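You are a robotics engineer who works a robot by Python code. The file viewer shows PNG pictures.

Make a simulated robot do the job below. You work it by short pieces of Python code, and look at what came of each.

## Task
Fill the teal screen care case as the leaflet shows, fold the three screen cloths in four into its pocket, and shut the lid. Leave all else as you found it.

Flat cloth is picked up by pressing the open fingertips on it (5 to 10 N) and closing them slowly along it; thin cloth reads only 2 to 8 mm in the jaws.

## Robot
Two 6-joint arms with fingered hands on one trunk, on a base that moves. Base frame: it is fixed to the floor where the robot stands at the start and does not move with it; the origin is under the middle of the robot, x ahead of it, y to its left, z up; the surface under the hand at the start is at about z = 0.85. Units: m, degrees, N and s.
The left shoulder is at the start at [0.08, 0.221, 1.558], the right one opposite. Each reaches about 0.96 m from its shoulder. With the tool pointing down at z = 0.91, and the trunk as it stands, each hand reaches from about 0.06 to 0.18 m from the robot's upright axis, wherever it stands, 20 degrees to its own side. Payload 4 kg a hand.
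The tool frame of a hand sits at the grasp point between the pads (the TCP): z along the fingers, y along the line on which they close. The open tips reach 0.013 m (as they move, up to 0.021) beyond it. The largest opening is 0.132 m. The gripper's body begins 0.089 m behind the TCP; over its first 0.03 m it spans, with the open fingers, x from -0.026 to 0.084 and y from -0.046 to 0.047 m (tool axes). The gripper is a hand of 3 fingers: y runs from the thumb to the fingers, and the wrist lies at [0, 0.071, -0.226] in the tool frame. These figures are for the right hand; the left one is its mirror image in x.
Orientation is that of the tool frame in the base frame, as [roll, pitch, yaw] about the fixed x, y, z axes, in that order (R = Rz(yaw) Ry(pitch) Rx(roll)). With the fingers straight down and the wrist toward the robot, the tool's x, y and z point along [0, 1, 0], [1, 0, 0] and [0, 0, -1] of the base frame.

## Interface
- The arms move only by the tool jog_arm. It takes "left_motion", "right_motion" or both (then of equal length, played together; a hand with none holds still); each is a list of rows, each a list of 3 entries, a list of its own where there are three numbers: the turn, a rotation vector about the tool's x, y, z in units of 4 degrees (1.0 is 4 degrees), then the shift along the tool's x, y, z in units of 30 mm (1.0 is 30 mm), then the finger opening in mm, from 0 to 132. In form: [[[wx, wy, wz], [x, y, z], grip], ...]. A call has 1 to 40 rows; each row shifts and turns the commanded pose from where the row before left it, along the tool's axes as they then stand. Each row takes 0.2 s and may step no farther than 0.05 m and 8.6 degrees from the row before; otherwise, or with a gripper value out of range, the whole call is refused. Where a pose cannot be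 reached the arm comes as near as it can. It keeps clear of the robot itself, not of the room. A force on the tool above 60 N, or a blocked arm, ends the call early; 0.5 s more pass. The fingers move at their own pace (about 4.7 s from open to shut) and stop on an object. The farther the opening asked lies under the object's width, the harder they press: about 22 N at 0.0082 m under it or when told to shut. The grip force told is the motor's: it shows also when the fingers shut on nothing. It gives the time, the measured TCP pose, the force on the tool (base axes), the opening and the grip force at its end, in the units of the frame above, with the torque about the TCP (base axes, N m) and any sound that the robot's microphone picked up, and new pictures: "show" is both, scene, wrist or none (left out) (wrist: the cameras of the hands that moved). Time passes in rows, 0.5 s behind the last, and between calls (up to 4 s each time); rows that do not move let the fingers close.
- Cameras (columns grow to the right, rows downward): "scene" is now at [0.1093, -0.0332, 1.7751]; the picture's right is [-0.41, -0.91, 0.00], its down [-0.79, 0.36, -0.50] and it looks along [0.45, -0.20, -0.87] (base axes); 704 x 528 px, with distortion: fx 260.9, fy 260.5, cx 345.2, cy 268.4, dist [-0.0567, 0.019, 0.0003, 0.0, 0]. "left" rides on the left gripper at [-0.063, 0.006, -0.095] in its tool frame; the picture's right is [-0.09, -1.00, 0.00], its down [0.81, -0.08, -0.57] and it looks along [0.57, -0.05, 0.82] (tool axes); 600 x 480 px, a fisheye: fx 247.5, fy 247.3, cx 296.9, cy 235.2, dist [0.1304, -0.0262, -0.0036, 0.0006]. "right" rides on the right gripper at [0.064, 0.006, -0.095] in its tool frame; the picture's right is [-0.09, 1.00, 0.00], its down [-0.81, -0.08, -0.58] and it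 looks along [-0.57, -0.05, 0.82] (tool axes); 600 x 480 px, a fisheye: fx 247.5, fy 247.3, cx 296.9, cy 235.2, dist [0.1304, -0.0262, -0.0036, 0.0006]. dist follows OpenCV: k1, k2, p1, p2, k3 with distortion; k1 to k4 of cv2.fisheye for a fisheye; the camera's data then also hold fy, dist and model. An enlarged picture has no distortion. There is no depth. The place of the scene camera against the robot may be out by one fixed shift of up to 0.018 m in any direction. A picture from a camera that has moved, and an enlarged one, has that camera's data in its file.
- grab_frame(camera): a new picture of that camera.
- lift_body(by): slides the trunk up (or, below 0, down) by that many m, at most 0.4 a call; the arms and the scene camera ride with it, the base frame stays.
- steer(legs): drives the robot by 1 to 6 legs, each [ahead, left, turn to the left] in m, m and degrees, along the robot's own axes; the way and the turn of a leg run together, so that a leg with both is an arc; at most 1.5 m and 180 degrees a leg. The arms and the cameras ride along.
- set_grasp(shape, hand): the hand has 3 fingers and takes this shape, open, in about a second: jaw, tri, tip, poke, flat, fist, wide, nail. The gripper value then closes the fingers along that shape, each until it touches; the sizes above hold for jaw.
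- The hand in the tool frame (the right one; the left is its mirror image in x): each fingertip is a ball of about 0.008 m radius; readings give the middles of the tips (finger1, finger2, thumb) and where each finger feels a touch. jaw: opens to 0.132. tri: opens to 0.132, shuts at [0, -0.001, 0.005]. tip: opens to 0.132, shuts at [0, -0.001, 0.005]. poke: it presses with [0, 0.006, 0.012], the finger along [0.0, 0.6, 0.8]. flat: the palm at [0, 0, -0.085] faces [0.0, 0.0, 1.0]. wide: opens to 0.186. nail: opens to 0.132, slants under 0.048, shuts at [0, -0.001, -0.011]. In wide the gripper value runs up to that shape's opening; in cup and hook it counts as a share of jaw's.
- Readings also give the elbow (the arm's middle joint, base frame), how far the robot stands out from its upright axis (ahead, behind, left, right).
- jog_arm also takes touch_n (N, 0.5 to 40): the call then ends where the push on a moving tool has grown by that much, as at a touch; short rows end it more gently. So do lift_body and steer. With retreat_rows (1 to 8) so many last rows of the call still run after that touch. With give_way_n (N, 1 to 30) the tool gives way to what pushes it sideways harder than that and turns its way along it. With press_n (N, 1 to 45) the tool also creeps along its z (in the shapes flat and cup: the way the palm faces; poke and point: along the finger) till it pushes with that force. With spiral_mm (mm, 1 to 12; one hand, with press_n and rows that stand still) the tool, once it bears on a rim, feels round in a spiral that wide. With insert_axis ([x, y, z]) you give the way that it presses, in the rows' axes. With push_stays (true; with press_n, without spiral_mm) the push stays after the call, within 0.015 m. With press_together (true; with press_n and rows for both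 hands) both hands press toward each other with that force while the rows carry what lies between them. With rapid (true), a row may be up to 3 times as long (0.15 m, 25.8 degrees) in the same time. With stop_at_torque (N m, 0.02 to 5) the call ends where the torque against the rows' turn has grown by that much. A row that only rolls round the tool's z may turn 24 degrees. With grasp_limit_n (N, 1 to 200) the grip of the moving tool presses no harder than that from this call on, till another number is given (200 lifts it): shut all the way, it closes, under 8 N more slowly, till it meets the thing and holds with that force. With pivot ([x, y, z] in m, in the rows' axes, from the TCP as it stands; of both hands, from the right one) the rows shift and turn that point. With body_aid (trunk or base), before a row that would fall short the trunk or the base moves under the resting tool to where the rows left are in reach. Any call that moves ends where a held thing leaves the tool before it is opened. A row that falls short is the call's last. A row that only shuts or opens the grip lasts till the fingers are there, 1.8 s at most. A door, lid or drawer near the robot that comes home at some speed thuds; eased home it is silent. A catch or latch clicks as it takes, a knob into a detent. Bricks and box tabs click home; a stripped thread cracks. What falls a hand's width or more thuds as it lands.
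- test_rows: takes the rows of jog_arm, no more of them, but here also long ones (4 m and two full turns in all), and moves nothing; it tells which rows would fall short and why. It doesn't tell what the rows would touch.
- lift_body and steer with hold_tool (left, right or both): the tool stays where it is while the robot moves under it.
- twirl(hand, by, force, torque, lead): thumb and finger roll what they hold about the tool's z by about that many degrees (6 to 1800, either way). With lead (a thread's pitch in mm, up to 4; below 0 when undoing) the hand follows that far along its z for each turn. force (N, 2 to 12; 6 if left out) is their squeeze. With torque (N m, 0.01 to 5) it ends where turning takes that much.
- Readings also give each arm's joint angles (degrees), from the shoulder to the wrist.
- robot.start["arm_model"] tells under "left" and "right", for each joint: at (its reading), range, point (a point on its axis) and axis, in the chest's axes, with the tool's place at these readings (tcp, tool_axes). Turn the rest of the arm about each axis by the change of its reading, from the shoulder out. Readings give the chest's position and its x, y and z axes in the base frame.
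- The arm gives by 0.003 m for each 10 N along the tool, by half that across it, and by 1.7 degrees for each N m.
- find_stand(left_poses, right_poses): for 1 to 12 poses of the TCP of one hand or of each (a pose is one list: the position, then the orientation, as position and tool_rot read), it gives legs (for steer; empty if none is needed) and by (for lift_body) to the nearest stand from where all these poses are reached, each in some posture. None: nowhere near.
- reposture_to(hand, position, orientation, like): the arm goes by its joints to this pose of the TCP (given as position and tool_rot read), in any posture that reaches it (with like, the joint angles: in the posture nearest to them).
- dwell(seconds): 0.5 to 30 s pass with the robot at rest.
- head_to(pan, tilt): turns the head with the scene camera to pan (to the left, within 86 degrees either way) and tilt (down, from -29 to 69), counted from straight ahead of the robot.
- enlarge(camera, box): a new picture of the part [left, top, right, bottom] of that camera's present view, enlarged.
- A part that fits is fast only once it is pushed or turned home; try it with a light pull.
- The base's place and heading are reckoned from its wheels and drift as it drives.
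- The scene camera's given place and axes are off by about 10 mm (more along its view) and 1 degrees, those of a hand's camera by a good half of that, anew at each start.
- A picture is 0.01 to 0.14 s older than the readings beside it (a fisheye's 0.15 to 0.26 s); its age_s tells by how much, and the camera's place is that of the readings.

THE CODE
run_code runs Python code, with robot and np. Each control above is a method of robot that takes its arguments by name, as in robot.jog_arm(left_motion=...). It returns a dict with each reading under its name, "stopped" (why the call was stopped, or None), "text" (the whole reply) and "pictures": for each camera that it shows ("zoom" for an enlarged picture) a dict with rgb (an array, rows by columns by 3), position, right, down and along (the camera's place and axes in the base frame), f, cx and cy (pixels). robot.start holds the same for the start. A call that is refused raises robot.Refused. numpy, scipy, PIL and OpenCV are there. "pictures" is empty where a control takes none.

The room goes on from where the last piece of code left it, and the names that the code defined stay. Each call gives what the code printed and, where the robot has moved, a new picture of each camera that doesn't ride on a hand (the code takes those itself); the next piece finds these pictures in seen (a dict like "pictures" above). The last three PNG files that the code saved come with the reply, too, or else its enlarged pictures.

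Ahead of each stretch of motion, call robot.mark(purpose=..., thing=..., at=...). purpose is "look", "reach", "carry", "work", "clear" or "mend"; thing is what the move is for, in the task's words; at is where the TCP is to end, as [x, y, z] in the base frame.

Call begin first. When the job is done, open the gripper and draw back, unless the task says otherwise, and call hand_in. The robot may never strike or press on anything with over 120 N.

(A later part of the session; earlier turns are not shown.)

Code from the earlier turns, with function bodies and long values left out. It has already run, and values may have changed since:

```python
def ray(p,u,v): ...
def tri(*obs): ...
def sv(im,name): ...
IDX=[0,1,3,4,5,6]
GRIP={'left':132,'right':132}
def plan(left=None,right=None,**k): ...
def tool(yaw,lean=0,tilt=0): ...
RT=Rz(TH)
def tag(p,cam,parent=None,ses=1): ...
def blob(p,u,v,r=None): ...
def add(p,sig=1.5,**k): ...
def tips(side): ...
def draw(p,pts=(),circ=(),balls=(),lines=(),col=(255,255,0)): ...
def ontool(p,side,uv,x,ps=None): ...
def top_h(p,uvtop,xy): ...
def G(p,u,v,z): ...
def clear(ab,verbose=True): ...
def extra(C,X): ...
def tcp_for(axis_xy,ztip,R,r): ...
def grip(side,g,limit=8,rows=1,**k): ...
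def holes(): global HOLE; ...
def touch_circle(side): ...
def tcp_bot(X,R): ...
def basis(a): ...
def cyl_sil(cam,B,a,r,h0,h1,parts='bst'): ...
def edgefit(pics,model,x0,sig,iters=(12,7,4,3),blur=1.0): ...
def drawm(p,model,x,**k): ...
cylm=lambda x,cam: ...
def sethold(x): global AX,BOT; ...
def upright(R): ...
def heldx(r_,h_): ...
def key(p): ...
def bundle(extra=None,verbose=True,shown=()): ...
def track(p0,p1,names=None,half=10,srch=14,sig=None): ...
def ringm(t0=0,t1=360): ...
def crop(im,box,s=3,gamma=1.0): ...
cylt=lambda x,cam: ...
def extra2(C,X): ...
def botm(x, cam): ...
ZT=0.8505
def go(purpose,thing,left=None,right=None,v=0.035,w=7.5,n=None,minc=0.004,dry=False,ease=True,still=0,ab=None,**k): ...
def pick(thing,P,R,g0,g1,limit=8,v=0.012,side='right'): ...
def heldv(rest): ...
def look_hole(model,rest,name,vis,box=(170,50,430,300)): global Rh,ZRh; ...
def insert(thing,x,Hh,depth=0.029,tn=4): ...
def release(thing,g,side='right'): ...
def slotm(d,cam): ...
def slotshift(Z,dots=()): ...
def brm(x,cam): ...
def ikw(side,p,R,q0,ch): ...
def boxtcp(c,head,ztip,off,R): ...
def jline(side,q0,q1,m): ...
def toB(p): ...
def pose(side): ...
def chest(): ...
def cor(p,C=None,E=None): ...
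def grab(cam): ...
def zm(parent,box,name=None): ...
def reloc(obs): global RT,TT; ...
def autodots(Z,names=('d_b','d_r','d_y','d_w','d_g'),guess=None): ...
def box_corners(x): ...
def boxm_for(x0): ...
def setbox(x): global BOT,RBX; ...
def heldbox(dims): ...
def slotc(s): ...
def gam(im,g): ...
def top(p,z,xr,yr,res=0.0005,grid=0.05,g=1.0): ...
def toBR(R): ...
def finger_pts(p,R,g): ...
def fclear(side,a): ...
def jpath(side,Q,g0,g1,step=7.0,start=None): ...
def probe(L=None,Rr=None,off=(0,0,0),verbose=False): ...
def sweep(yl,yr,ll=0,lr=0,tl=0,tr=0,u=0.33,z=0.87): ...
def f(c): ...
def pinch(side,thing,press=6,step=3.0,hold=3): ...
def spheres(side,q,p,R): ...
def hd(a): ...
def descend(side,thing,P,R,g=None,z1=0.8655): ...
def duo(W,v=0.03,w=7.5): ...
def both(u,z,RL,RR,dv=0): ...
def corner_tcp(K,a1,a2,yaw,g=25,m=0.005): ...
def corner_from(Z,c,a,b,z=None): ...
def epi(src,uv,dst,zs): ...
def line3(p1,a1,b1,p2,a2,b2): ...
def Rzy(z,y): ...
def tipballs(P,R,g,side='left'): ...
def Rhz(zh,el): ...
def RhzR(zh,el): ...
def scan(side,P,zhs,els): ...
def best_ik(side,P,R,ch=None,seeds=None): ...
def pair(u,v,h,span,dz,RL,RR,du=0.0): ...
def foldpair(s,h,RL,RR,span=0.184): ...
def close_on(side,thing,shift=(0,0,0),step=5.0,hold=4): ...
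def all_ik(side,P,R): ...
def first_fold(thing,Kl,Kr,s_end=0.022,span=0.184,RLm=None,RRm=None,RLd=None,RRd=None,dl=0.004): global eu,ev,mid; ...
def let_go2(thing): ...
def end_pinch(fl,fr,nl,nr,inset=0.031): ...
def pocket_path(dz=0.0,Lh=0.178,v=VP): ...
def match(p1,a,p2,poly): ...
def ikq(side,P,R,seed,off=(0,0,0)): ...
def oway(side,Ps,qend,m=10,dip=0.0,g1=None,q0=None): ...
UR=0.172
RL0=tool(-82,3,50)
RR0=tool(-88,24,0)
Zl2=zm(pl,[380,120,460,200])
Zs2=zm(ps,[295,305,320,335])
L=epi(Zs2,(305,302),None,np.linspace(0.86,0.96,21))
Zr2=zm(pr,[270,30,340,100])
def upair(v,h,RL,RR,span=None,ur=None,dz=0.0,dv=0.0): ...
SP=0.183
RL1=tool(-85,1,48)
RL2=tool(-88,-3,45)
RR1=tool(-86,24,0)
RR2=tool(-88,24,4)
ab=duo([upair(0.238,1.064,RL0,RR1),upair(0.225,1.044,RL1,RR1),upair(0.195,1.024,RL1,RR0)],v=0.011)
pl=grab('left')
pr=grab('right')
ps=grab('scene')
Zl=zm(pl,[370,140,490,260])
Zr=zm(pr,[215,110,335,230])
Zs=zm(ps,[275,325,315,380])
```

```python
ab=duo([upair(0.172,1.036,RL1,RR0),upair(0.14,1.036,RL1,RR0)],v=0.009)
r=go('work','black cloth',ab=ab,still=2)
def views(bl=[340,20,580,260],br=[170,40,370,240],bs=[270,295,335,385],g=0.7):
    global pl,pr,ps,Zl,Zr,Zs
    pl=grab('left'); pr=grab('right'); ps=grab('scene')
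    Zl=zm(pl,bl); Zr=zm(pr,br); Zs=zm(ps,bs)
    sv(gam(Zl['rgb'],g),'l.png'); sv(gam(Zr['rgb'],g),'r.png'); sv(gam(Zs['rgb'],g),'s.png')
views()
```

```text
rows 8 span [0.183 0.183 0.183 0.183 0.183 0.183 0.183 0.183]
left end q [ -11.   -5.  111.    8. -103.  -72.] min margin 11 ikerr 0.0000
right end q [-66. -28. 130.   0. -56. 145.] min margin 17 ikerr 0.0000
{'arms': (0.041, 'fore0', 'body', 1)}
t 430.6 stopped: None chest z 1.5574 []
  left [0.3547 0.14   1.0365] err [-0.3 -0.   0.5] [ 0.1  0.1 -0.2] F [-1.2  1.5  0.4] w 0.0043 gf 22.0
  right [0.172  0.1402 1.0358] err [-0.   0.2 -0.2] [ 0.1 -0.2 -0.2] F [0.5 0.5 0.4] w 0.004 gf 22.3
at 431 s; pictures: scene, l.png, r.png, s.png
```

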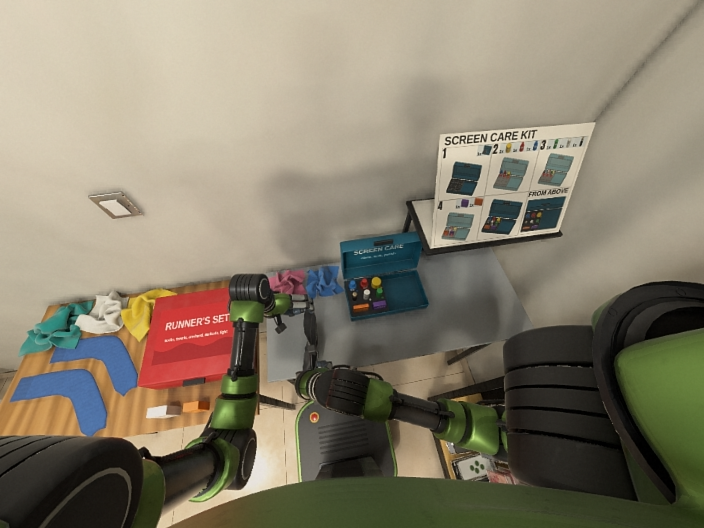

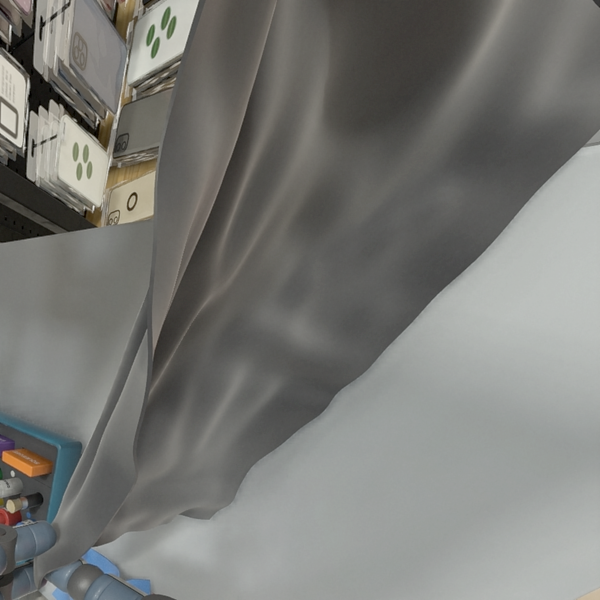

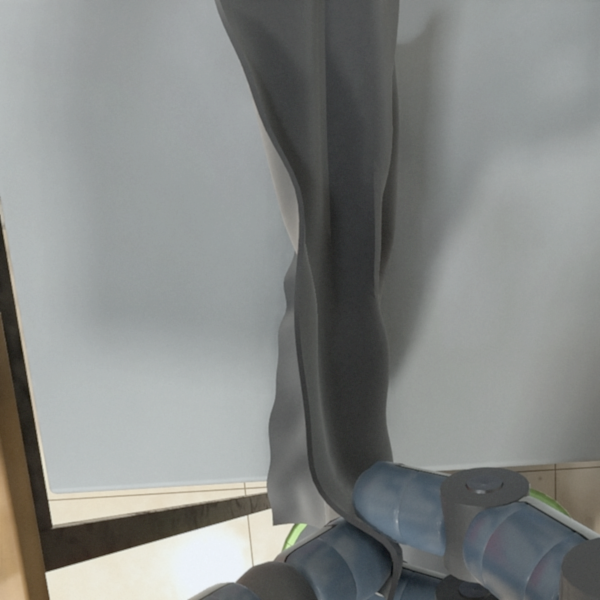

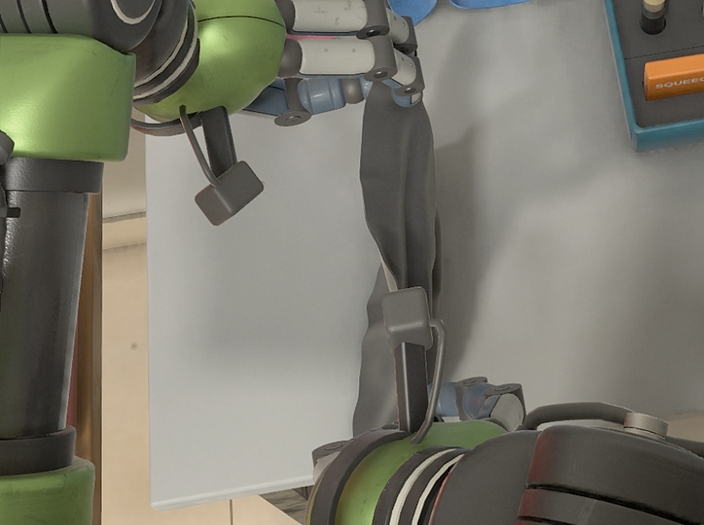

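```python
Zl2=zm(pl,[370,170,460,260]); sv(gam(Zl2['rgb'],0.7),'l.png')
for a in [(273,524),(268,485),(272,400),(282,320),(296,255)]: print('r',G(Zr,*a,ZT+0.002).round(3))
for a in [(210,520),(250,467),(335,395),(440,295),(550,180)]: print('l',G(Zl,*a,ZT+0.002).round(3))
print('table edge',G(Zr,200,483,ZT).round(3),G(Zr,450,468,ZT).round(3),G(Zl,585,146,ZT).round(3))
```

```text
r [0.166 0.201 0.852]
r [0.186 0.202 0.852]
r [0.228 0.196 0.852]
r [0.266 0.187 0.852]
r [0.294 0.178 0.852]
l [0.373 0.164 0.852]
l [0.324 0.168 0.852]
l [0.273 0.185 0.852]
l [0.23  0.196 0.852]
l [0.197 0.201 0.852]
table edge [0.189 0.238 0.85 ] [0.19  0.107 0.85 ] [0.189 0.203 0.85 ]
at 431 s; pictures: l.png
```

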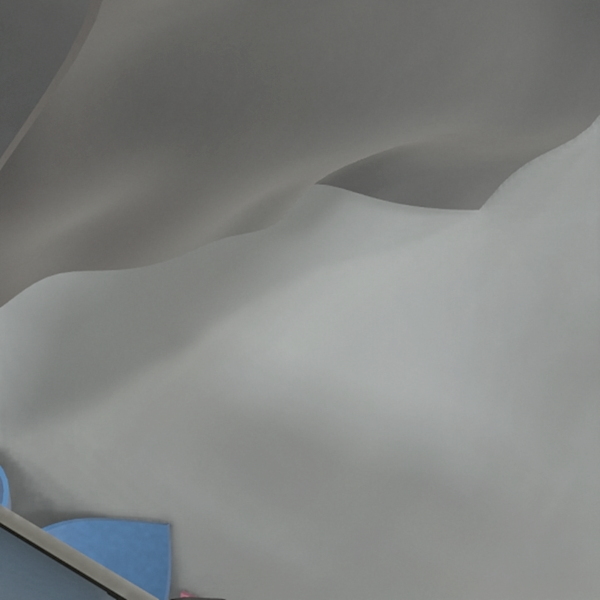

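```python
RL3=tool(-92,-8,42); RR3u=tool(-88,24,8)
UR=0.167
ab=duo([upair(0.108,1.017,RL2,RR2,ur=0.169),upair(0.076,0.984,RL2,RR2,ur=0.167),upair(0.05,0.948,RL3,RR3u,ur=0.167)],v=0.011)
r=go('work','black cloth',ab=ab,still=2)
views(bl=[330,0,600,330],br=[100,30,380,250],bs=[275,295,355,385])
```

```text
rows 14 span [0.183 0.183 0.183 0.183 0.183 0.183 0.183 0.183 0.183 0.183 0.183 0.183 0.183 0.183]
left end q [-25.   6.  85.   5. -98. -67.] min margin 10 ikerr 0.0000
right end q [-60. -36. 121.  -1. -45. 141.] min margin 17 ikerr 0.0000
{}
t 434.5 stopped: None chest z 1.5574 []
  left [0.3498 0.0495 0.9485] err [-0.2 -0.5  0.5] [-0.2 -0.3 -0.1] F [-0.6  0.6  0.9] w 0.004 gf 21.5
  right [0.1672 0.0504 0.9483] err [0.2 0.4 0.3] [ 0.3  0.  -0. ] F [-0.  -0.7  0.6] w 0.004 gf 21.9
at 434 s; pictures: scene, l.png, r.png, s.png
```

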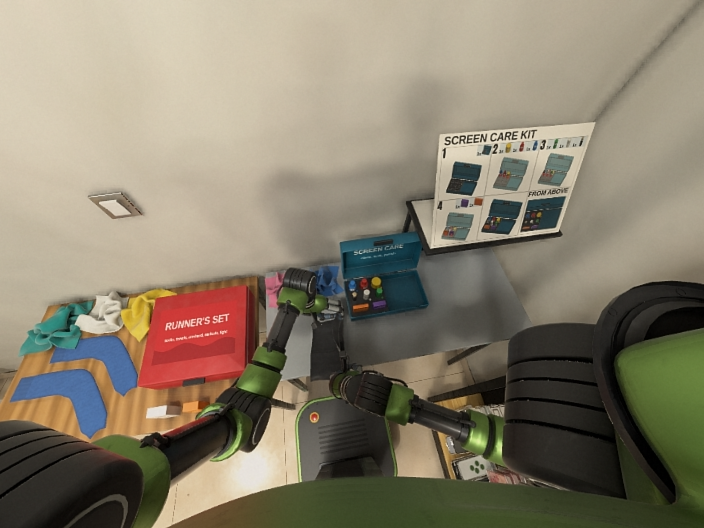

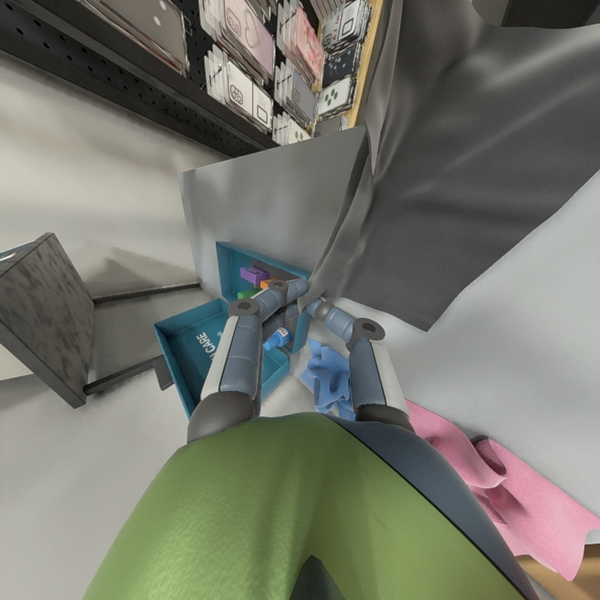

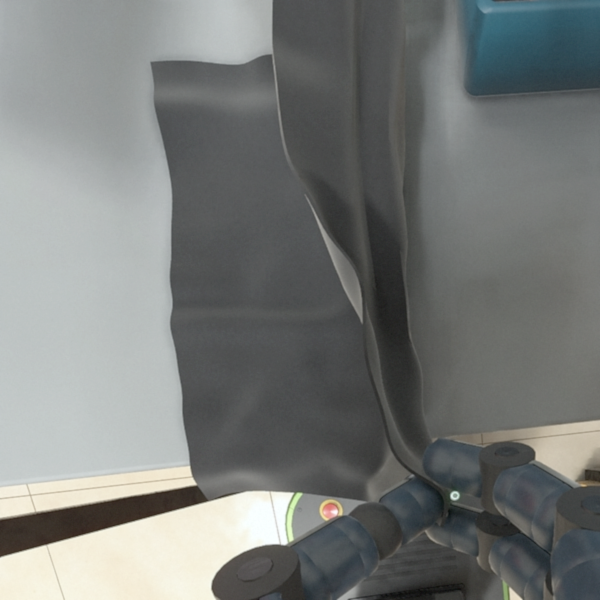

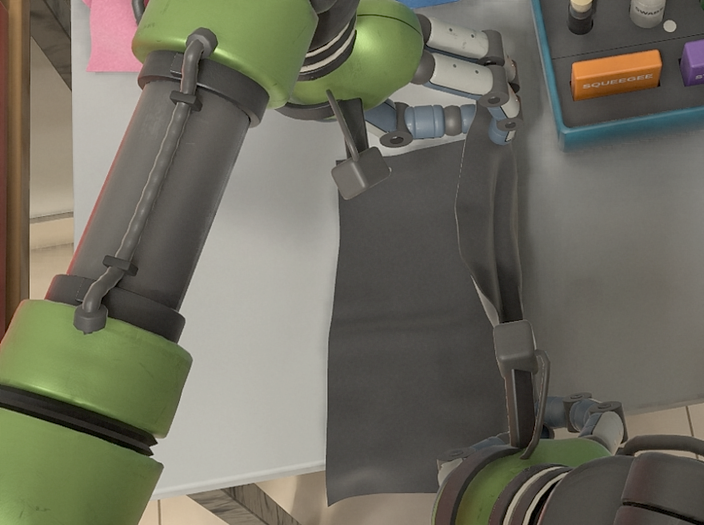

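```python
Kf,e=tri((cor(Zr),151,62),(cor(Zl),428,332)); print('far',Kf,e,G(Zr,151,62,ZT+0.002),G(Zl,428,332,ZT+0.002))
Kn,e=tri((cor(Zr),210,500),(cor(Zs),329,505)); print('near',Kn,e,G(Zr,210,500,ZT-0.003),G(Zs,329,505,ZT-0.003))
print('near edge',[G(Zr,*a,ZT).round(3) for a in [(250,490),(300,493),(370,501)]],[G(Zs,*a,ZT).round(3) for a in [(370,495),(430,492)]])
print('far edge',[G(Zr,*a,ZT+0.002).round(3) for a in [(200,63),(240,66),(272,55)]],G(Zl,335,296,ZT+.002).round(3))
print('hem',[G(Zr,*a,ZT+0.002).round(3) for a in [(160,130),(172,210),(170,320),(182,400),(192,470)]])
print('table edge',G(Zr,100,477,ZT).round(3),G(Zr,500,430,ZT).round(3),G(Zs,250,485,ZT).round(3))
print(tips('left'),tips('right'))
```

```text
far [0.3712 0.1523 0.8522] [0.0009, 0.0009] [0.3713 0.1514 0.8525] [0.3706 0.153  0.8525]
near [0.1663 0.1741 0.8419] [0.0012, 0.0012] [0.1678 0.1719 0.8475] [0.1645 0.1729 0.8475]
near edge [array([0.171, 0.148, 0.85 ]), array([0.166, 0.121, 0.85 ]), array([0.157, 0.082, 0.85 ])] [array([0.166, 0.148, 0.85 ]), array([0.162, 0.114, 0.85 ])]
far edge [array([0.37 , 0.13 , 0.852]), array([0.369, 0.112, 0.852]), array([0.372, 0.097, 0.852])] [0.378 0.04  0.852]
hem [array([0.345, 0.154, 0.852]), array([0.311, 0.156, 0.852]), array([0.262, 0.169, 0.852]), array([0.222, 0.172, 0.852]), array([0.186, 0.175, 0.852])]
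table edge [0.187 0.224 0.85 ] [0.189 0.001 0.85 ] [0.182 0.217 0.85 ]
[[0.3387 0.0453 0.9503]
 [0.3623 0.0432 0.9484]
 [0.3495 0.0522 0.9456]] [[0.1786 0.044  0.9514]
 [0.1577 0.0464 0.9413]
 [0.1668 0.0546 0.9475]]
at 434 s; pictures: none, as the robot has not moved
```

```python
Kl=np.array([0.371,0.152,ZT]); Kr=np.array([0.163,0.174,ZT])
ab=first_fold('black cloth',Kl,Kr,s_end=0.021,span=0.183,RLm=tool(-94,-11,39),RRm=tool(-87,24,11),RLd=tool(-97,-14,35),RRd=tool(-86,25,17),dl=0.003)
print(ab['left'][-1][0],ab['right'][-1][0])
go('work','black cloth',ab=ab,dry=True)
```

```text
rows 14 span [0.182 0.182 0.182 0.183 0.183 0.183 0.183 0.183 0.183 0.183 0.183 0.184 0.185 0.185]
[0.3565 0.1294 0.8755] [0.1731 0.1548 0.8755]
left end q [-17.  11.  68.  -2. -93. -80.] min margin 14 ikerr 0.0000
right end q [-74. -14.  95. -18. -51. 163.] min margin 9 ikerr 0.0000
{('left', 'table'): (0.019, 'thumbIP', 14), ('right', 'table'): (0.044, 'thumbIP', 14)}
NOT RUN 0.019 14
at 434 s; pictures: scene
```

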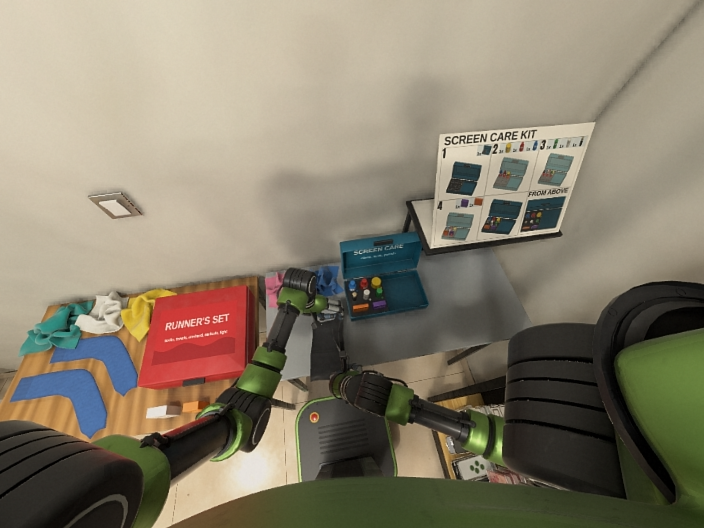

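```python
r=go('work','black cloth',ab=ab,still=2)
views(bl=[300,20,580,280],br=[170,0,450,240],bs=[275,295,355,385])
```

```text
left end q [-17.  11.  68.  -2. -93. -80.] min margin 14 ikerr 0.0000
right end q [-74. -14.  95. -18. -51. 163.] min margin 9 ikerr 0.0000
{('left', 'table'): (0.019, 'thumbIP', 14), ('right', 'table'): (0.044, 'thumbIP', 14)}
t 437.8 stopped: None chest z 1.5574 []
  left [0.3556 0.1308 0.8749] err [-0.9  1.4 -0.6] [0.2 0.3 0.1] F [0.1 0.4 0.3] w 0.004 gf 22.1
  right [0.1731 0.1549 0.8747] err [-0.   0.1 -0.8] [-0.1  0.3  0.1] F [ 0.  -1.1  1.1] w 0.004 gf 22.1
at 438 s; pictures: scene, l.png, r.png, s.png
```

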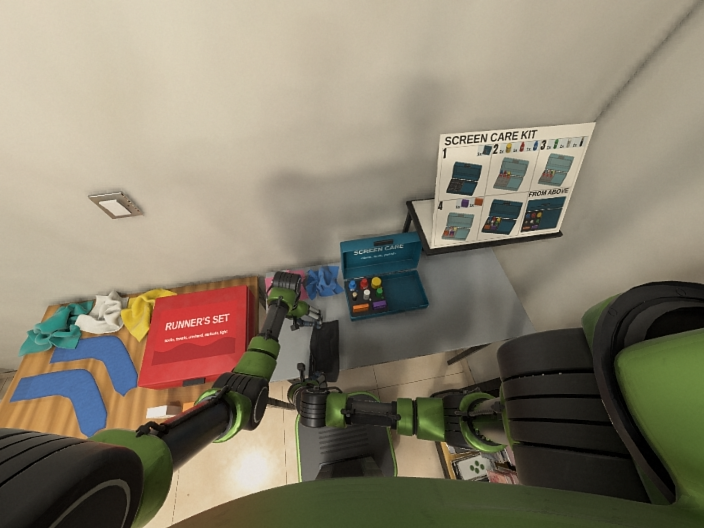

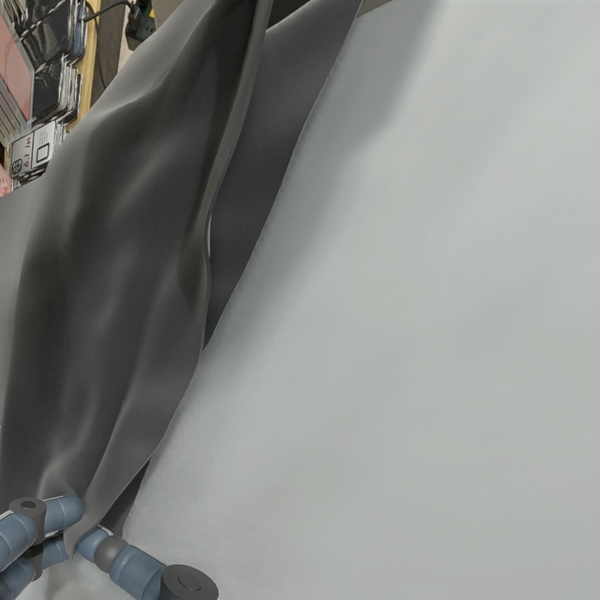

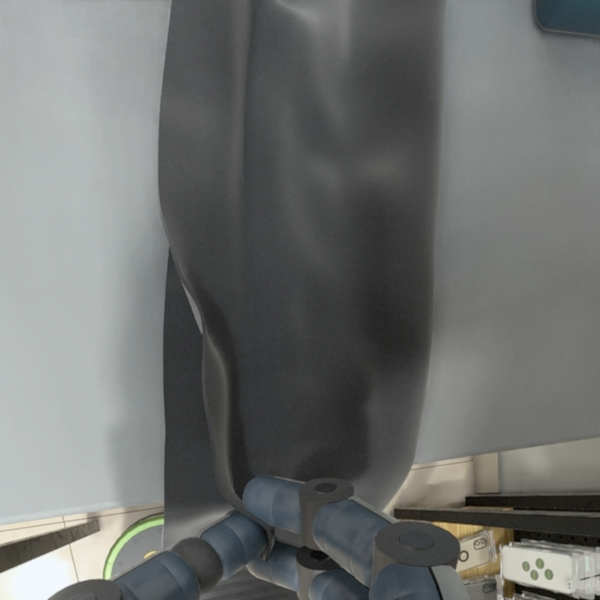

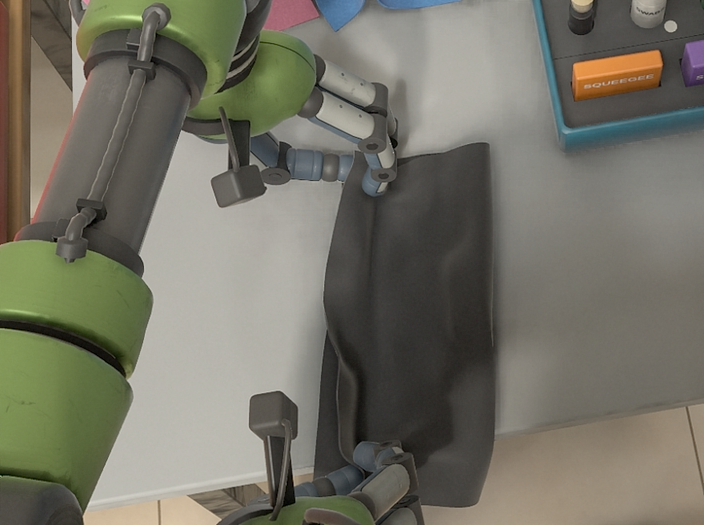

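```python
print('hem r',[G(Zr,*a,ZT+0.002).round(3) for a in [(168,250),(163,350),(165,450),(163,540)]])
print('hem l',[G(Zl,*a,ZT+0.002).round(3) for a in [(122,535),(150,458),(203,352),(260,225),(330,70)]])
print('fold',[G(Zs,*a,ZT+0.012).round(3) for a in [(489,143),(494,300),(495,430),(479,505)]],[G(Zr,*a,ZT+0.012).round(3) for a in [(444,20),(436,250),(415,450)]])
print('top',match(Zr,(160,180),Zl,[(203,340),(190,385),(160,445),(130,480),(100,520)]),match(Zr,(203,335),Zl,[(210,200),(208,270),(203,340)]),match(Zr,(212,450),Zl,[(270,0),(245,110),(215,200)]))
```

```text
hem r [array([0.272, 0.166, 0.852]), array([0.24 , 0.173, 0.852]), array([0.206, 0.179, 0.852]), array([0.174, 0.186, 0.852])]
hem l [array([0.358, 0.15 , 0.852]), array([0.316, 0.155, 0.852]), array([0.273, 0.166, 0.852]), array([0.235, 0.173, 0.852]), array([0.203, 0.18 , 0.852])]
fold [array([0.362, 0.05 , 0.862]), array([0.263, 0.061, 0.862]), array([0.188, 0.072, 0.862]), array([0.149, 0.087, 0.862])] [array([0.338, 0.058, 0.862]), array([0.266, 0.066, 0.862]), array([0.194, 0.081, 0.862])]
top (array([0.2885, 0.165 , 0.8594]), [0.0, 0.0]) (array([0.2415, 0.1593, 0.8609]), [0.0, 0.0]) (array([0.2021, 0.1633, 0.8726]), [0.0008, 0.0008])
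at 438 s; pictures: none, as the robot has not moved
```

```python
p,R=pose('right')
go('work','black cloth',right=[(p+[0,0.008,-0.002],R,None)],v=0.004,minc=0.002)
r=let_go2('black cloth')
views(bl=[300,20,580,280],br=[170,0,450,240],bs=[275,295,355,385])
```

```text
right end q [-75. -13.  93. -18. -51. 163.] min margin 9 ikerr 0.0000
{('right', 'table'): (0.042, 'thumbIP', 3)}
t 438.7 stopped: None chest z 1.5574 []
  right [0.1733 0.1626 0.8725] err [ 0.2 -0.4 -0.2] [-0.1 -0.4 -0. ] F [-0.3 -1.   1.2] w 0.004 gf 22.3
left end q [ -14.   14.   78.   -4. -106.  -84.] min margin 9 ikerr 0.0000
right end q [-80. -15. 105. -19. -62. 166.] min margin 6 ikerr 0.0000
{('left', 'table'): (0.022, 'thumbIP', 1), ('right', 'table'): (0.045, 'thumbIP', 1), 'arms': (0.043, 'elbow', 'wrist', 10)}
t 442.8 stopped: None chest z 1.5574 []
  left [0.3923 0.1471 0.9549] err [-0.2  0.1  0. ] [-0.  0.  0.] F [ 0.4  0.2 -0.7] w 0.0228 gf 0.0
  right [0.1485 0.1704 0.9324] err [-0.5  0.3 -0.2] [ 0. -0.  0.] F [-0.2 -0.4  0.3] w 0.0228 gf 0.0
at 443 s; pictures: scene, l.png, r.png, s.png
```

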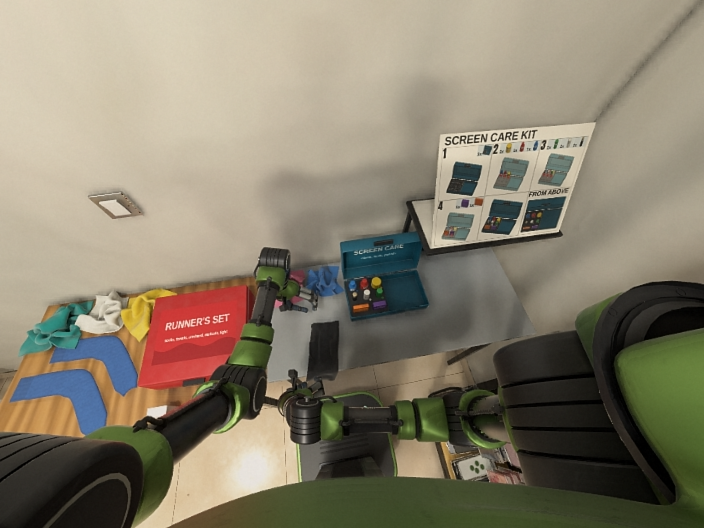

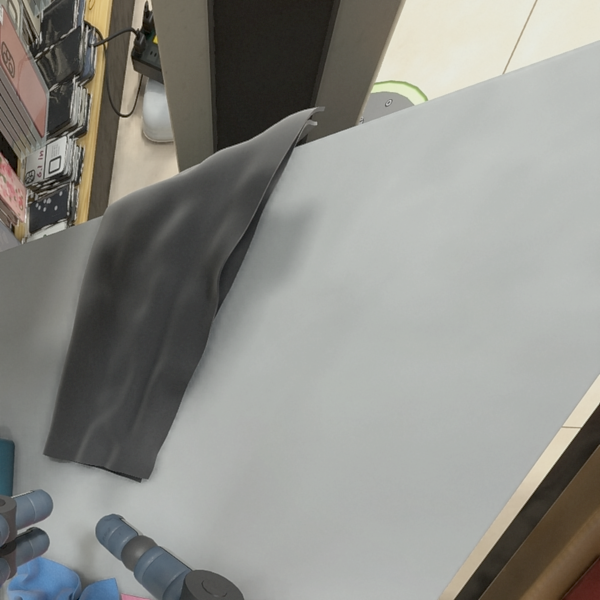

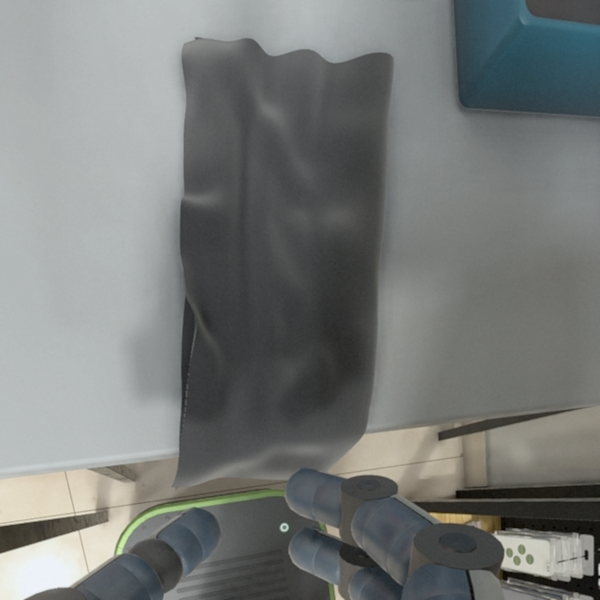

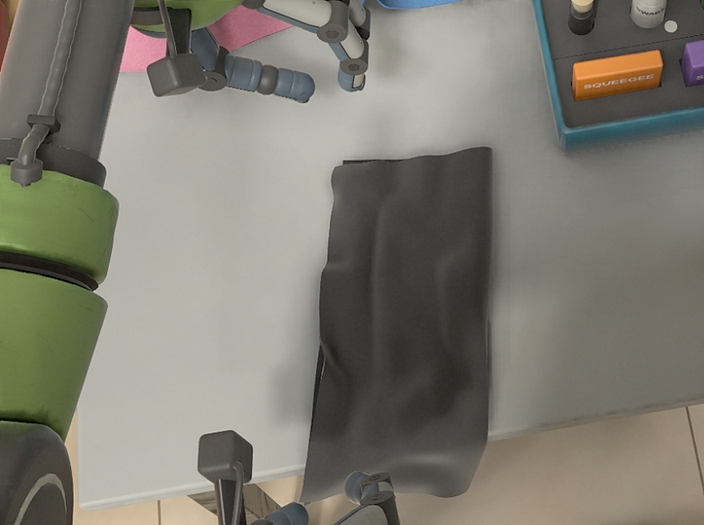

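```python
print('corner',tri((cor(Zr),175,487),(cor(Zl),324,108)),tri((cor(Zs),302,503),(cor(Zl),324,108)),tri((cor(Zr),175,487),(cor(Zs),302,503)))
for a in [(215,478),(245,474),(280,480)]: print(a,match(Zr,a,Zs,[(302,503),(325,497),(348,491),(380,490),(400,492),(425,493),(440,497)]))
print([G(Zs,*a,0.845).round(3) for a in [(348,491),(400,492),(440,497),(466,491)]])
print('far end',[G(Zr,*a,ZT+0.004).round(3) for a in [(184,43),(393,54)]])
for yaw in (-8,5,20):
    for tilt in (60,70,80):
        Rg=tool(yaw,0,tilt); P=np.array([0.175,0.135,0.853]); Pp=P+[-0.025,0,0.004]
        q,e=ikq('right',Pp,Rg,[-87,-13,83,-21,-70,94])
        print(yaw,tilt,q[IDX].round(),round(e,3),probe(Rr=[([0.135,0.15,0.91],tool(-45,12,40)),(Pp,Rg),(P,Rg)])[:130])
```

```text
corner (array([0.1711, 0.1924, 0.8392]), [0.0006, 0.0006]) (array([0.1696, 0.1915, 0.8369]), [0.0013, 0.0013]) (array([0.1716, 0.1917, 0.8241]), [0.0001, 0.0001])
(215, 478) (array([0.1738, 0.1669, 0.8228]), [0.0, 0.0])
(245, 474) (array([0.1769, 0.1345, 0.7563]), [0.0, 0.0])
(280, 480) (array([0.1672, 0.1254, 0.8215]), [0.0, 0.0])
[array([0.171, 0.162, 0.845]), array([0.166, 0.132, 0.845]), array([0.159, 0.109, 0.845]), array([0.16 , 0.093, 0.845])]
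far end [array([0.366, 0.153, 0.854]), array([0.372, 0.045, 0.854])]
-8 60 [-92. -11.  81. -20. -75. 106.] 0.0 ok
-8 70 [-98.  -8.  72. -30. -76. 116.] 0.0 ok
-8 80 [-102.   -3.   60.  -38.  -77.  125.] 0.0 ok
5 60 [-92. -16.  86. -21. -70.  95.] 0.0 ok
5 70 [-99. -14.  78. -32. -70. 107.] 0.0 ok
5 80 [-104.  -10.   67.  -42.  -71.  118.] 0.0 ok
20 60 [-90. -22.  90. -21. -63.  79.] 0.0 ok
20 70 [-98. -20.  83. -34. -61.  95.] 0.0 ok
20 80 [-105.  -17.   73.  -47.  -62.  110.] 0.0 ok
at 443 s; pictures: scene
```

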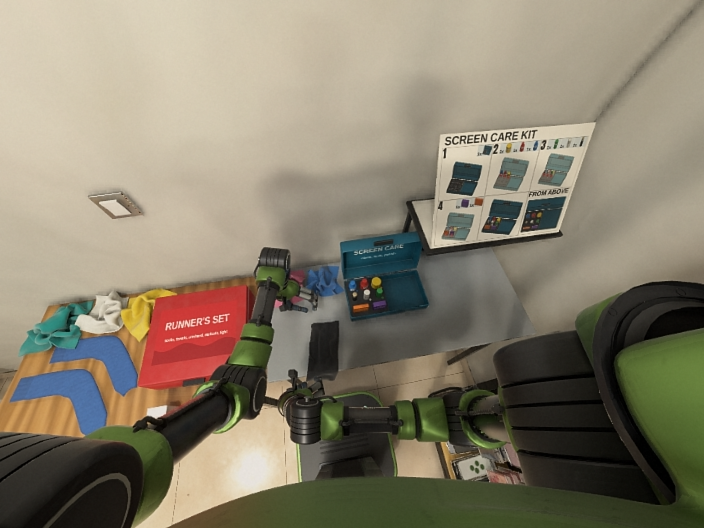

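```python
Rg=tool(-5,0,72); Pp=np.array([0.146,0.137,0.849])
q1,e=ikq('right',Pp,Rg,[-98,-8,72,-30,-76,116]); print(q1[IDX],e)
W=oway('right',[pose('right')[0],[0.135,0.15,0.895],Pp],q1,m=4,g1=34); W[-1]=(Pp,Rg,34)
ab=plan(right=W,v=0.02); ab2=dict(ab); ab2['left']=[(*pose('left'),GRIP['left'])]*len(ab['right']); print(clear(ab2))
r=go('reach','black cloth',ab=ab,still=2,touch_n=None) if False else go('reach','black cloth',ab=ab,still=2)
views(bl=[380,20,500,140],br=[190,110,410,330],bs=[295,355,345,395])
```

```text
[-99.769   -7.0387  68.8861 -32.2254 -73.7163 117.3447] 4.745674057022161e-11
right end q [-100.   -7.   69.  -32.  -74.  117.] min margin 7 ikerr 0.0000
left end q [ -14.   14.   78.   -4. -106.  -84.] min margin 9 ikerr 0.0000
{'arms': (0.046, 'elbow', 'wrist', 1)}
0.046
right end q [-100.   -7.   69.  -32.  -74.  117.] min margin 7 ikerr 0.0000
{}
t 446.1 stopped: None chest z 1.5574 []
  right [0.1455 0.1368 0.8492] err [-0.5 -0.2  0.2] [-0.3  0.  -0. ] F [ 0.1 -0.6  1.7] w 0.0317 gf 0.0
at 446 s; pictures: scene, l.png, r.png, s.png
```

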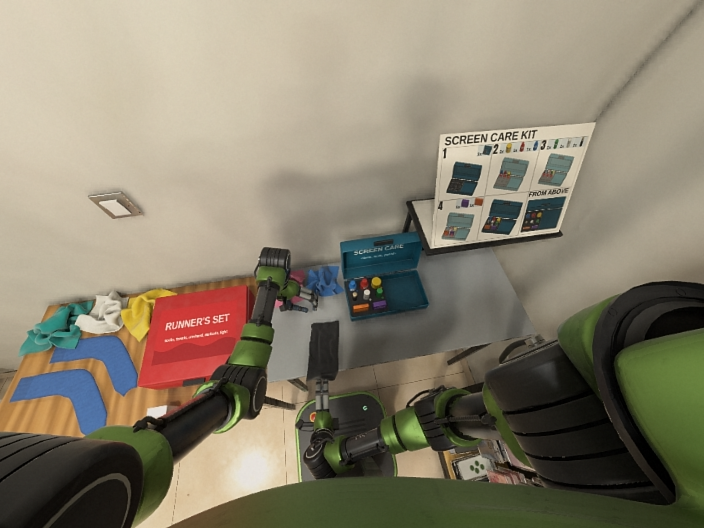

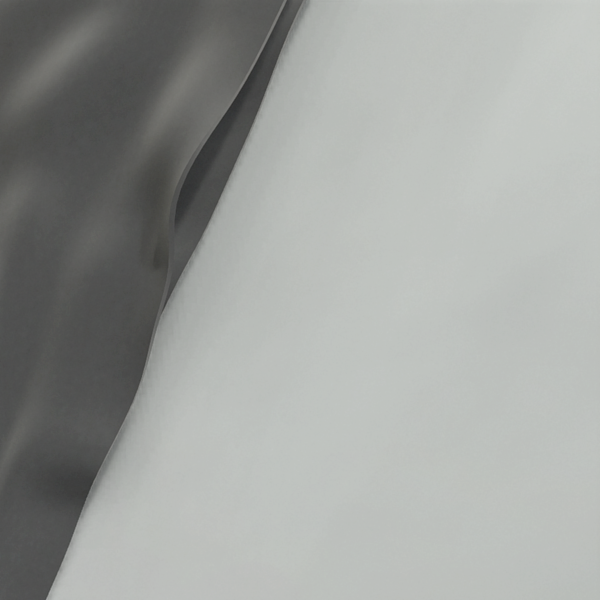

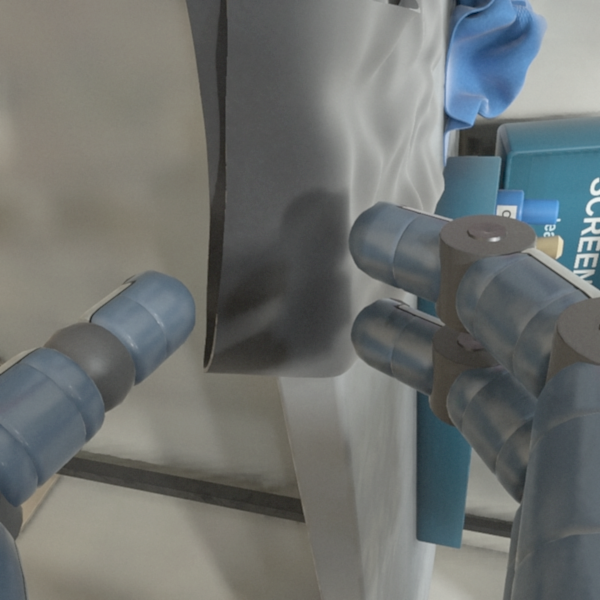

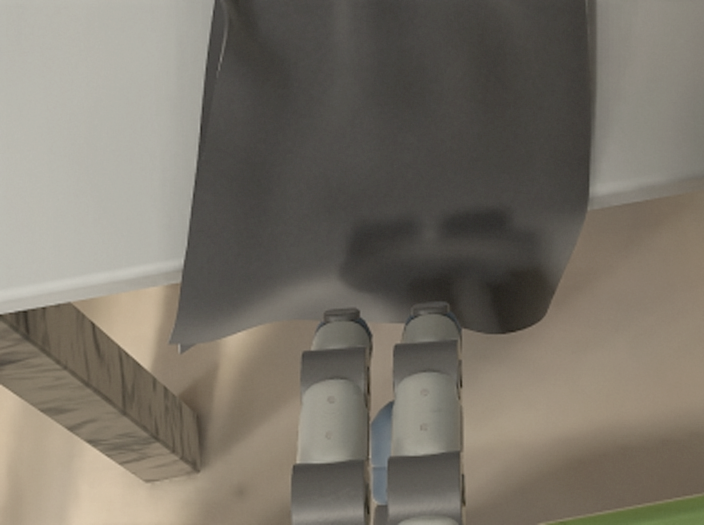

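```python
sc=[(172,345),(230,335),(290,321),(385,318),(470,331),(520,333),(545,320)]
for a in [(222,20),(226,100),(224,200),(220,280),(215,330),(208,372)]: print('top',a,match(Zr,a,Zs,sc))
def onu(p,a,u):
    o,d=ray(cor(p),*a); return (o+d*(u-o[0])/d[0]).round(4)
for a in [(192,20),(205,100),(211,200),(208,280),(205,350)]: print('bottom',[onu(Zr,a,u) for u in (0.168,0.174)])
print('table',[onu(Zr,a,0.187) for a in [(280,380),(338,380),(320,590),(365,590)]],[G(Zr,*a,ZT-0.002).round(4) for a in [(338,380),(365,590)]],[G(Zs,*a,ZT-0.003).round(4) for a in [(100,297),(650,195)]])
print(tips('right'))
```

```text
top (222, 20) (array([0.1704, 0.1862, 0.8376]), [0.0002, 0.0002])
top (226, 100) (array([0.171 , 0.1708, 0.8352]), [0.0001, 0.0001])
top (224, 200) (array([0.1707, 0.1481, 0.8305]), [0.0003, 0.0003])
top (220, 280) (array([0.1671, 0.127 , 0.8266]), [0.0, 0.0])
top (215, 330) (array([0.1632, 0.1132, 0.8239]), [0.0001, 0.0001])
top (208, 372) (array([0.1612, 0.0991, 0.8197]), [0.0, 0.0])
bottom [array([0.168 , 0.1868, 0.8324]), array([0.174 , 0.1855, 0.8295])]
bottom [array([0.168 , 0.1718, 0.8319]), array([0.174 , 0.1697, 0.8289])]
bottom [array([0.168 , 0.149 , 0.8284]), array([0.174 , 0.1458, 0.8252])]
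bottom [array([0.168 , 0.1261, 0.8227]), array([0.174 , 0.1216, 0.8192])]
bottom [array([0.168 , 0.101 , 0.8163]), array([0.174 , 0.0953, 0.8125])]
table [array([0.187 , 0.0731, 0.8297]), array([0.187 , 0.0766, 0.8497]), array([ 0.187 , -0.0669,  0.8322]), array([ 0.187 , -0.057 ,  0.8544])] [array([0.1912, 0.0724, 0.8485]), array([ 0.2095, -0.1017,  0.8485])] [array([0.1838, 0.2079, 0.8475]), array([0.186 , 0.0601, 0.8475])]
[[0.16   0.1474 0.8713]
 [0.1568 0.1245 0.8706]
 [0.1404 0.1368 0.8233]]
at 446 s; pictures: none, as the robot has not moved
```

```python
def by_thumb(T,R,g): return np.array(T,float)+(g/2000+0.008)*R[:,1]-0.004*R[:,2]
Rg=tool(-5,0,72); vv=0.138
W=[(by_thumb([0.152,vv,0.811],Rg,46),Rg,46),(by_thumb([0.168,vv,0.810],Rg,52),Rg,52),(by_thumb([0.179,vv,0.813],Rg,52),Rg,52),(by_thumb([0.176,vv,0.830],Rg,44),Rg,44)]
r=go('reach','black cloth',right=W,v=0.006,still=2,minc=-0.02,touch_n=4)
print(tips('right'))
views(bl=[400,10,520,100],br=[170,110,430,330],bs=[295,355,345,395])
```

```text
right end q [-92.  -9.  73. -34. -72. 110.] min margin 8 ikerr 0.0000
{('right', 'table'): (0.043, 'thumbIP', 8)}
t 449.4 stopped: None chest z 1.5574 []
  right [0.1818 0.1376 0.8596] err [ 0.3  0.1 -0.2] [ 0.2 -0.  -0.1] F [ 0.3 -0.8  1.4] w 0.0436 gf 0.1
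[[0.1974 0.1479 0.8866]
 [0.1955 0.1238 0.8858]
 [0.1761 0.1381 0.8286]]
at 449 s; pictures: scene, l.png, r.png, s.png
```

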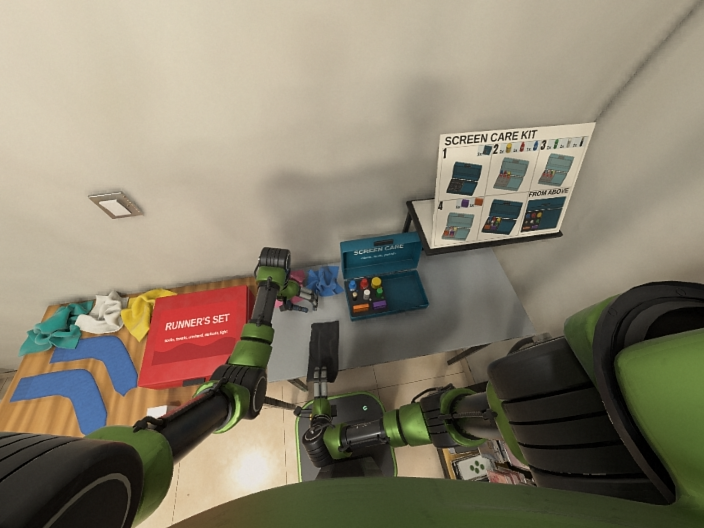

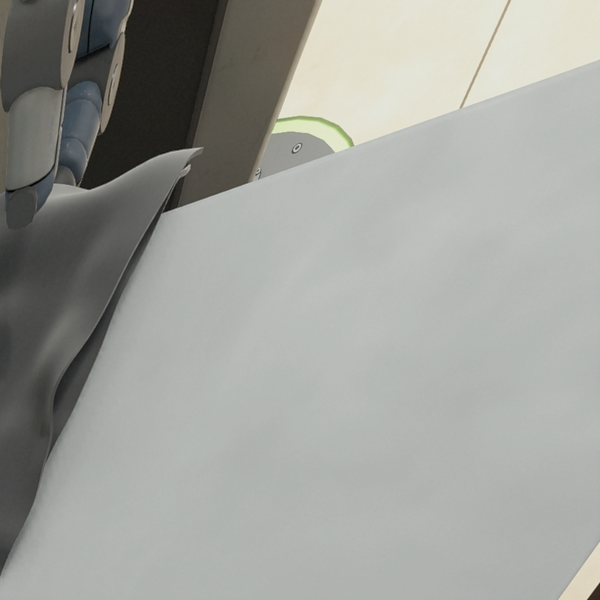

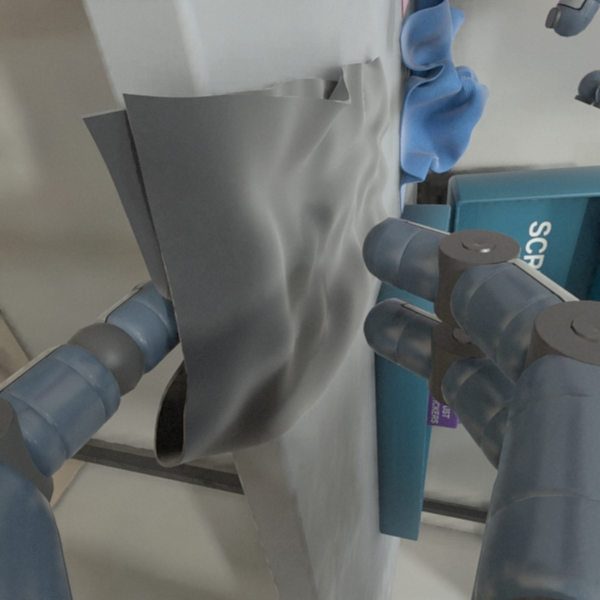

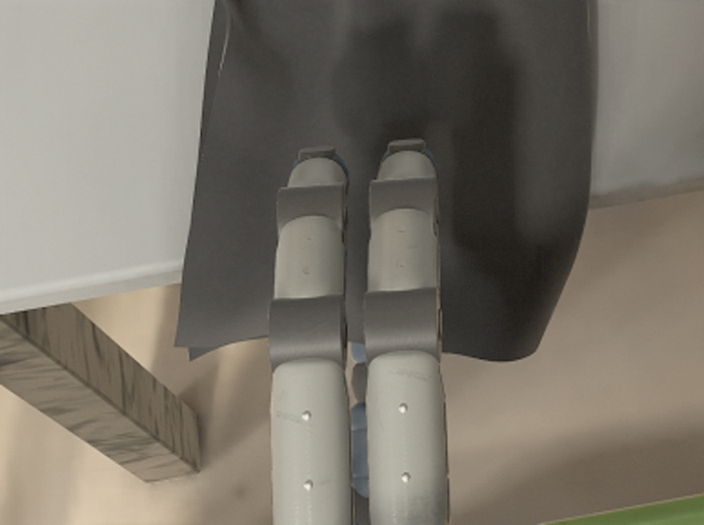

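```python
p,R=pose('right'); sh=R.T@np.array([-0.006,0.003,0.0])
r=close_on('right','black cloth',shift=tuple(sh)); print(tips('right'),(RT@r['right_force']).round(1))
views(bl=[400,10,520,100],br=[170,110,430,330],bs=[295,355,345,395])
```

```text
closed None 0.0086 22.0
[[0.1814 0.1514 0.8659]
 [0.1797 0.127  0.8668]
 [0.1741 0.1401 0.8542]] [ 0.5 -0.8  1.4]
at 453 s; pictures: scene, l.png, r.png, s.png
```

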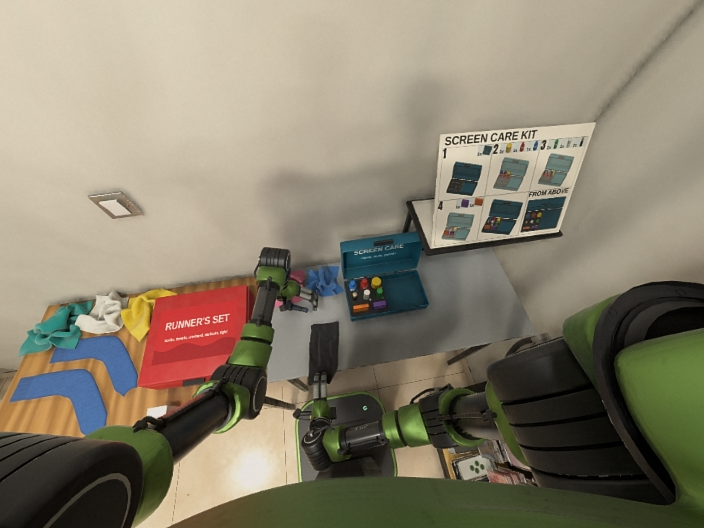

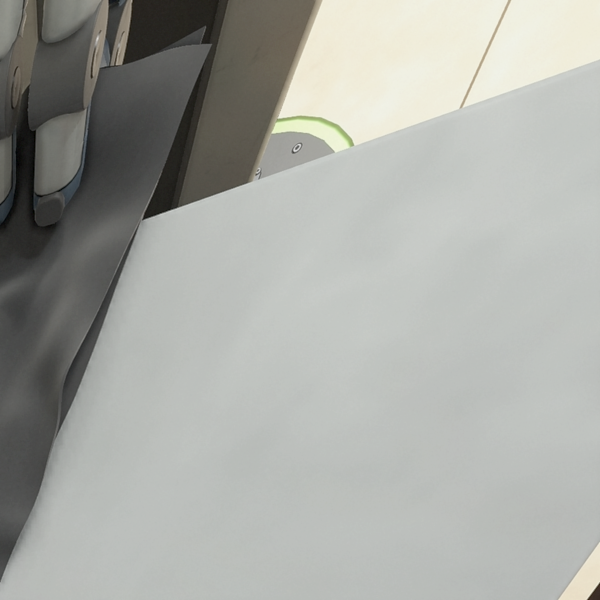

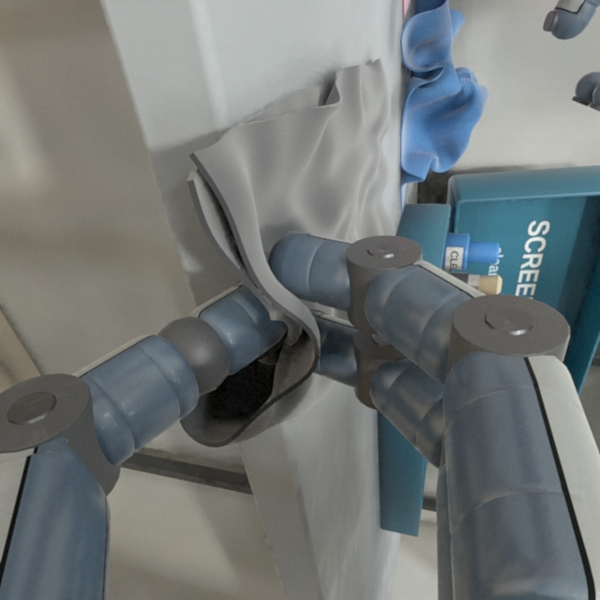

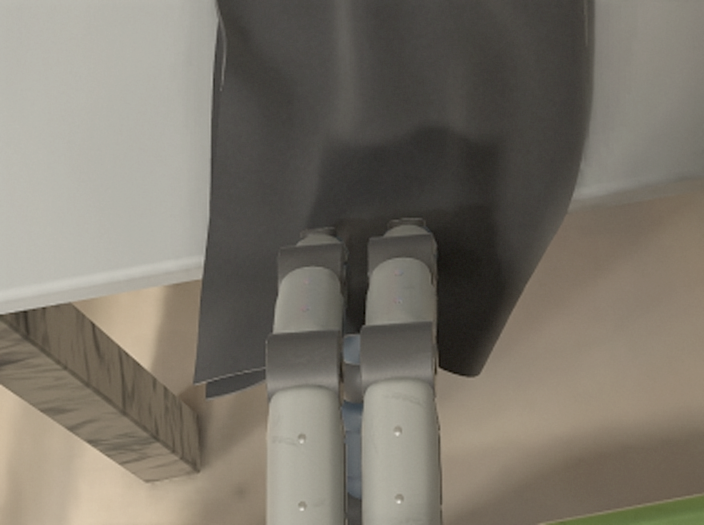

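```python
Rp=tool(0,-3,50)
W=[([0.186,0.137,0.92],tool(-4,0,64),None),([0.235,0.115,1.015],tool(0,0,55),None),([0.305,0.06,1.10],tool(0,-2,52),None),([0.325,-0.05,1.118],Rp,None),([0.33,-0.17,1.11],Rp,None),([0.338,-0.213,1.095],Rp,None)]
ab=plan(right=W,v=0.022); ab2=dict(ab); ab2['left']=[(*pose('left'),GRIP['left'])]*len(ab['right']); print(clear(ab2),len(ab['right']))
r=go('carry','black cloth',ab=ab,still=4)
views(bl=[200,100,420,280],br=[60,0,460,330],bs=[360,260,450,345])
```

```text
right end q [  22.  -22.  135.    1. -103.  -22.] min margin 6 ikerr 0.0000
left end q [ -14.   14.   78.   -4. -106.  -84.] min margin 9 ikerr 0.0000
{'arms': (0.044, 'fore0', 'cam', 12)}
0.044 28
right end q [  22.  -22.  135.    1. -103.  -22.] min margin 6 ikerr 0.0000
{}
t 459.6 stopped: None chest z 1.5574 []
  right [ 0.3381 -0.2131  1.0942] err [ 0.1 -0.1 -0.8] [ 0.  0. -0.] F [-0.2 -0.4  0.8] w 0.0083 gf 21.7
at 460 s; pictures: scene, l.png, r.png, s.png
```

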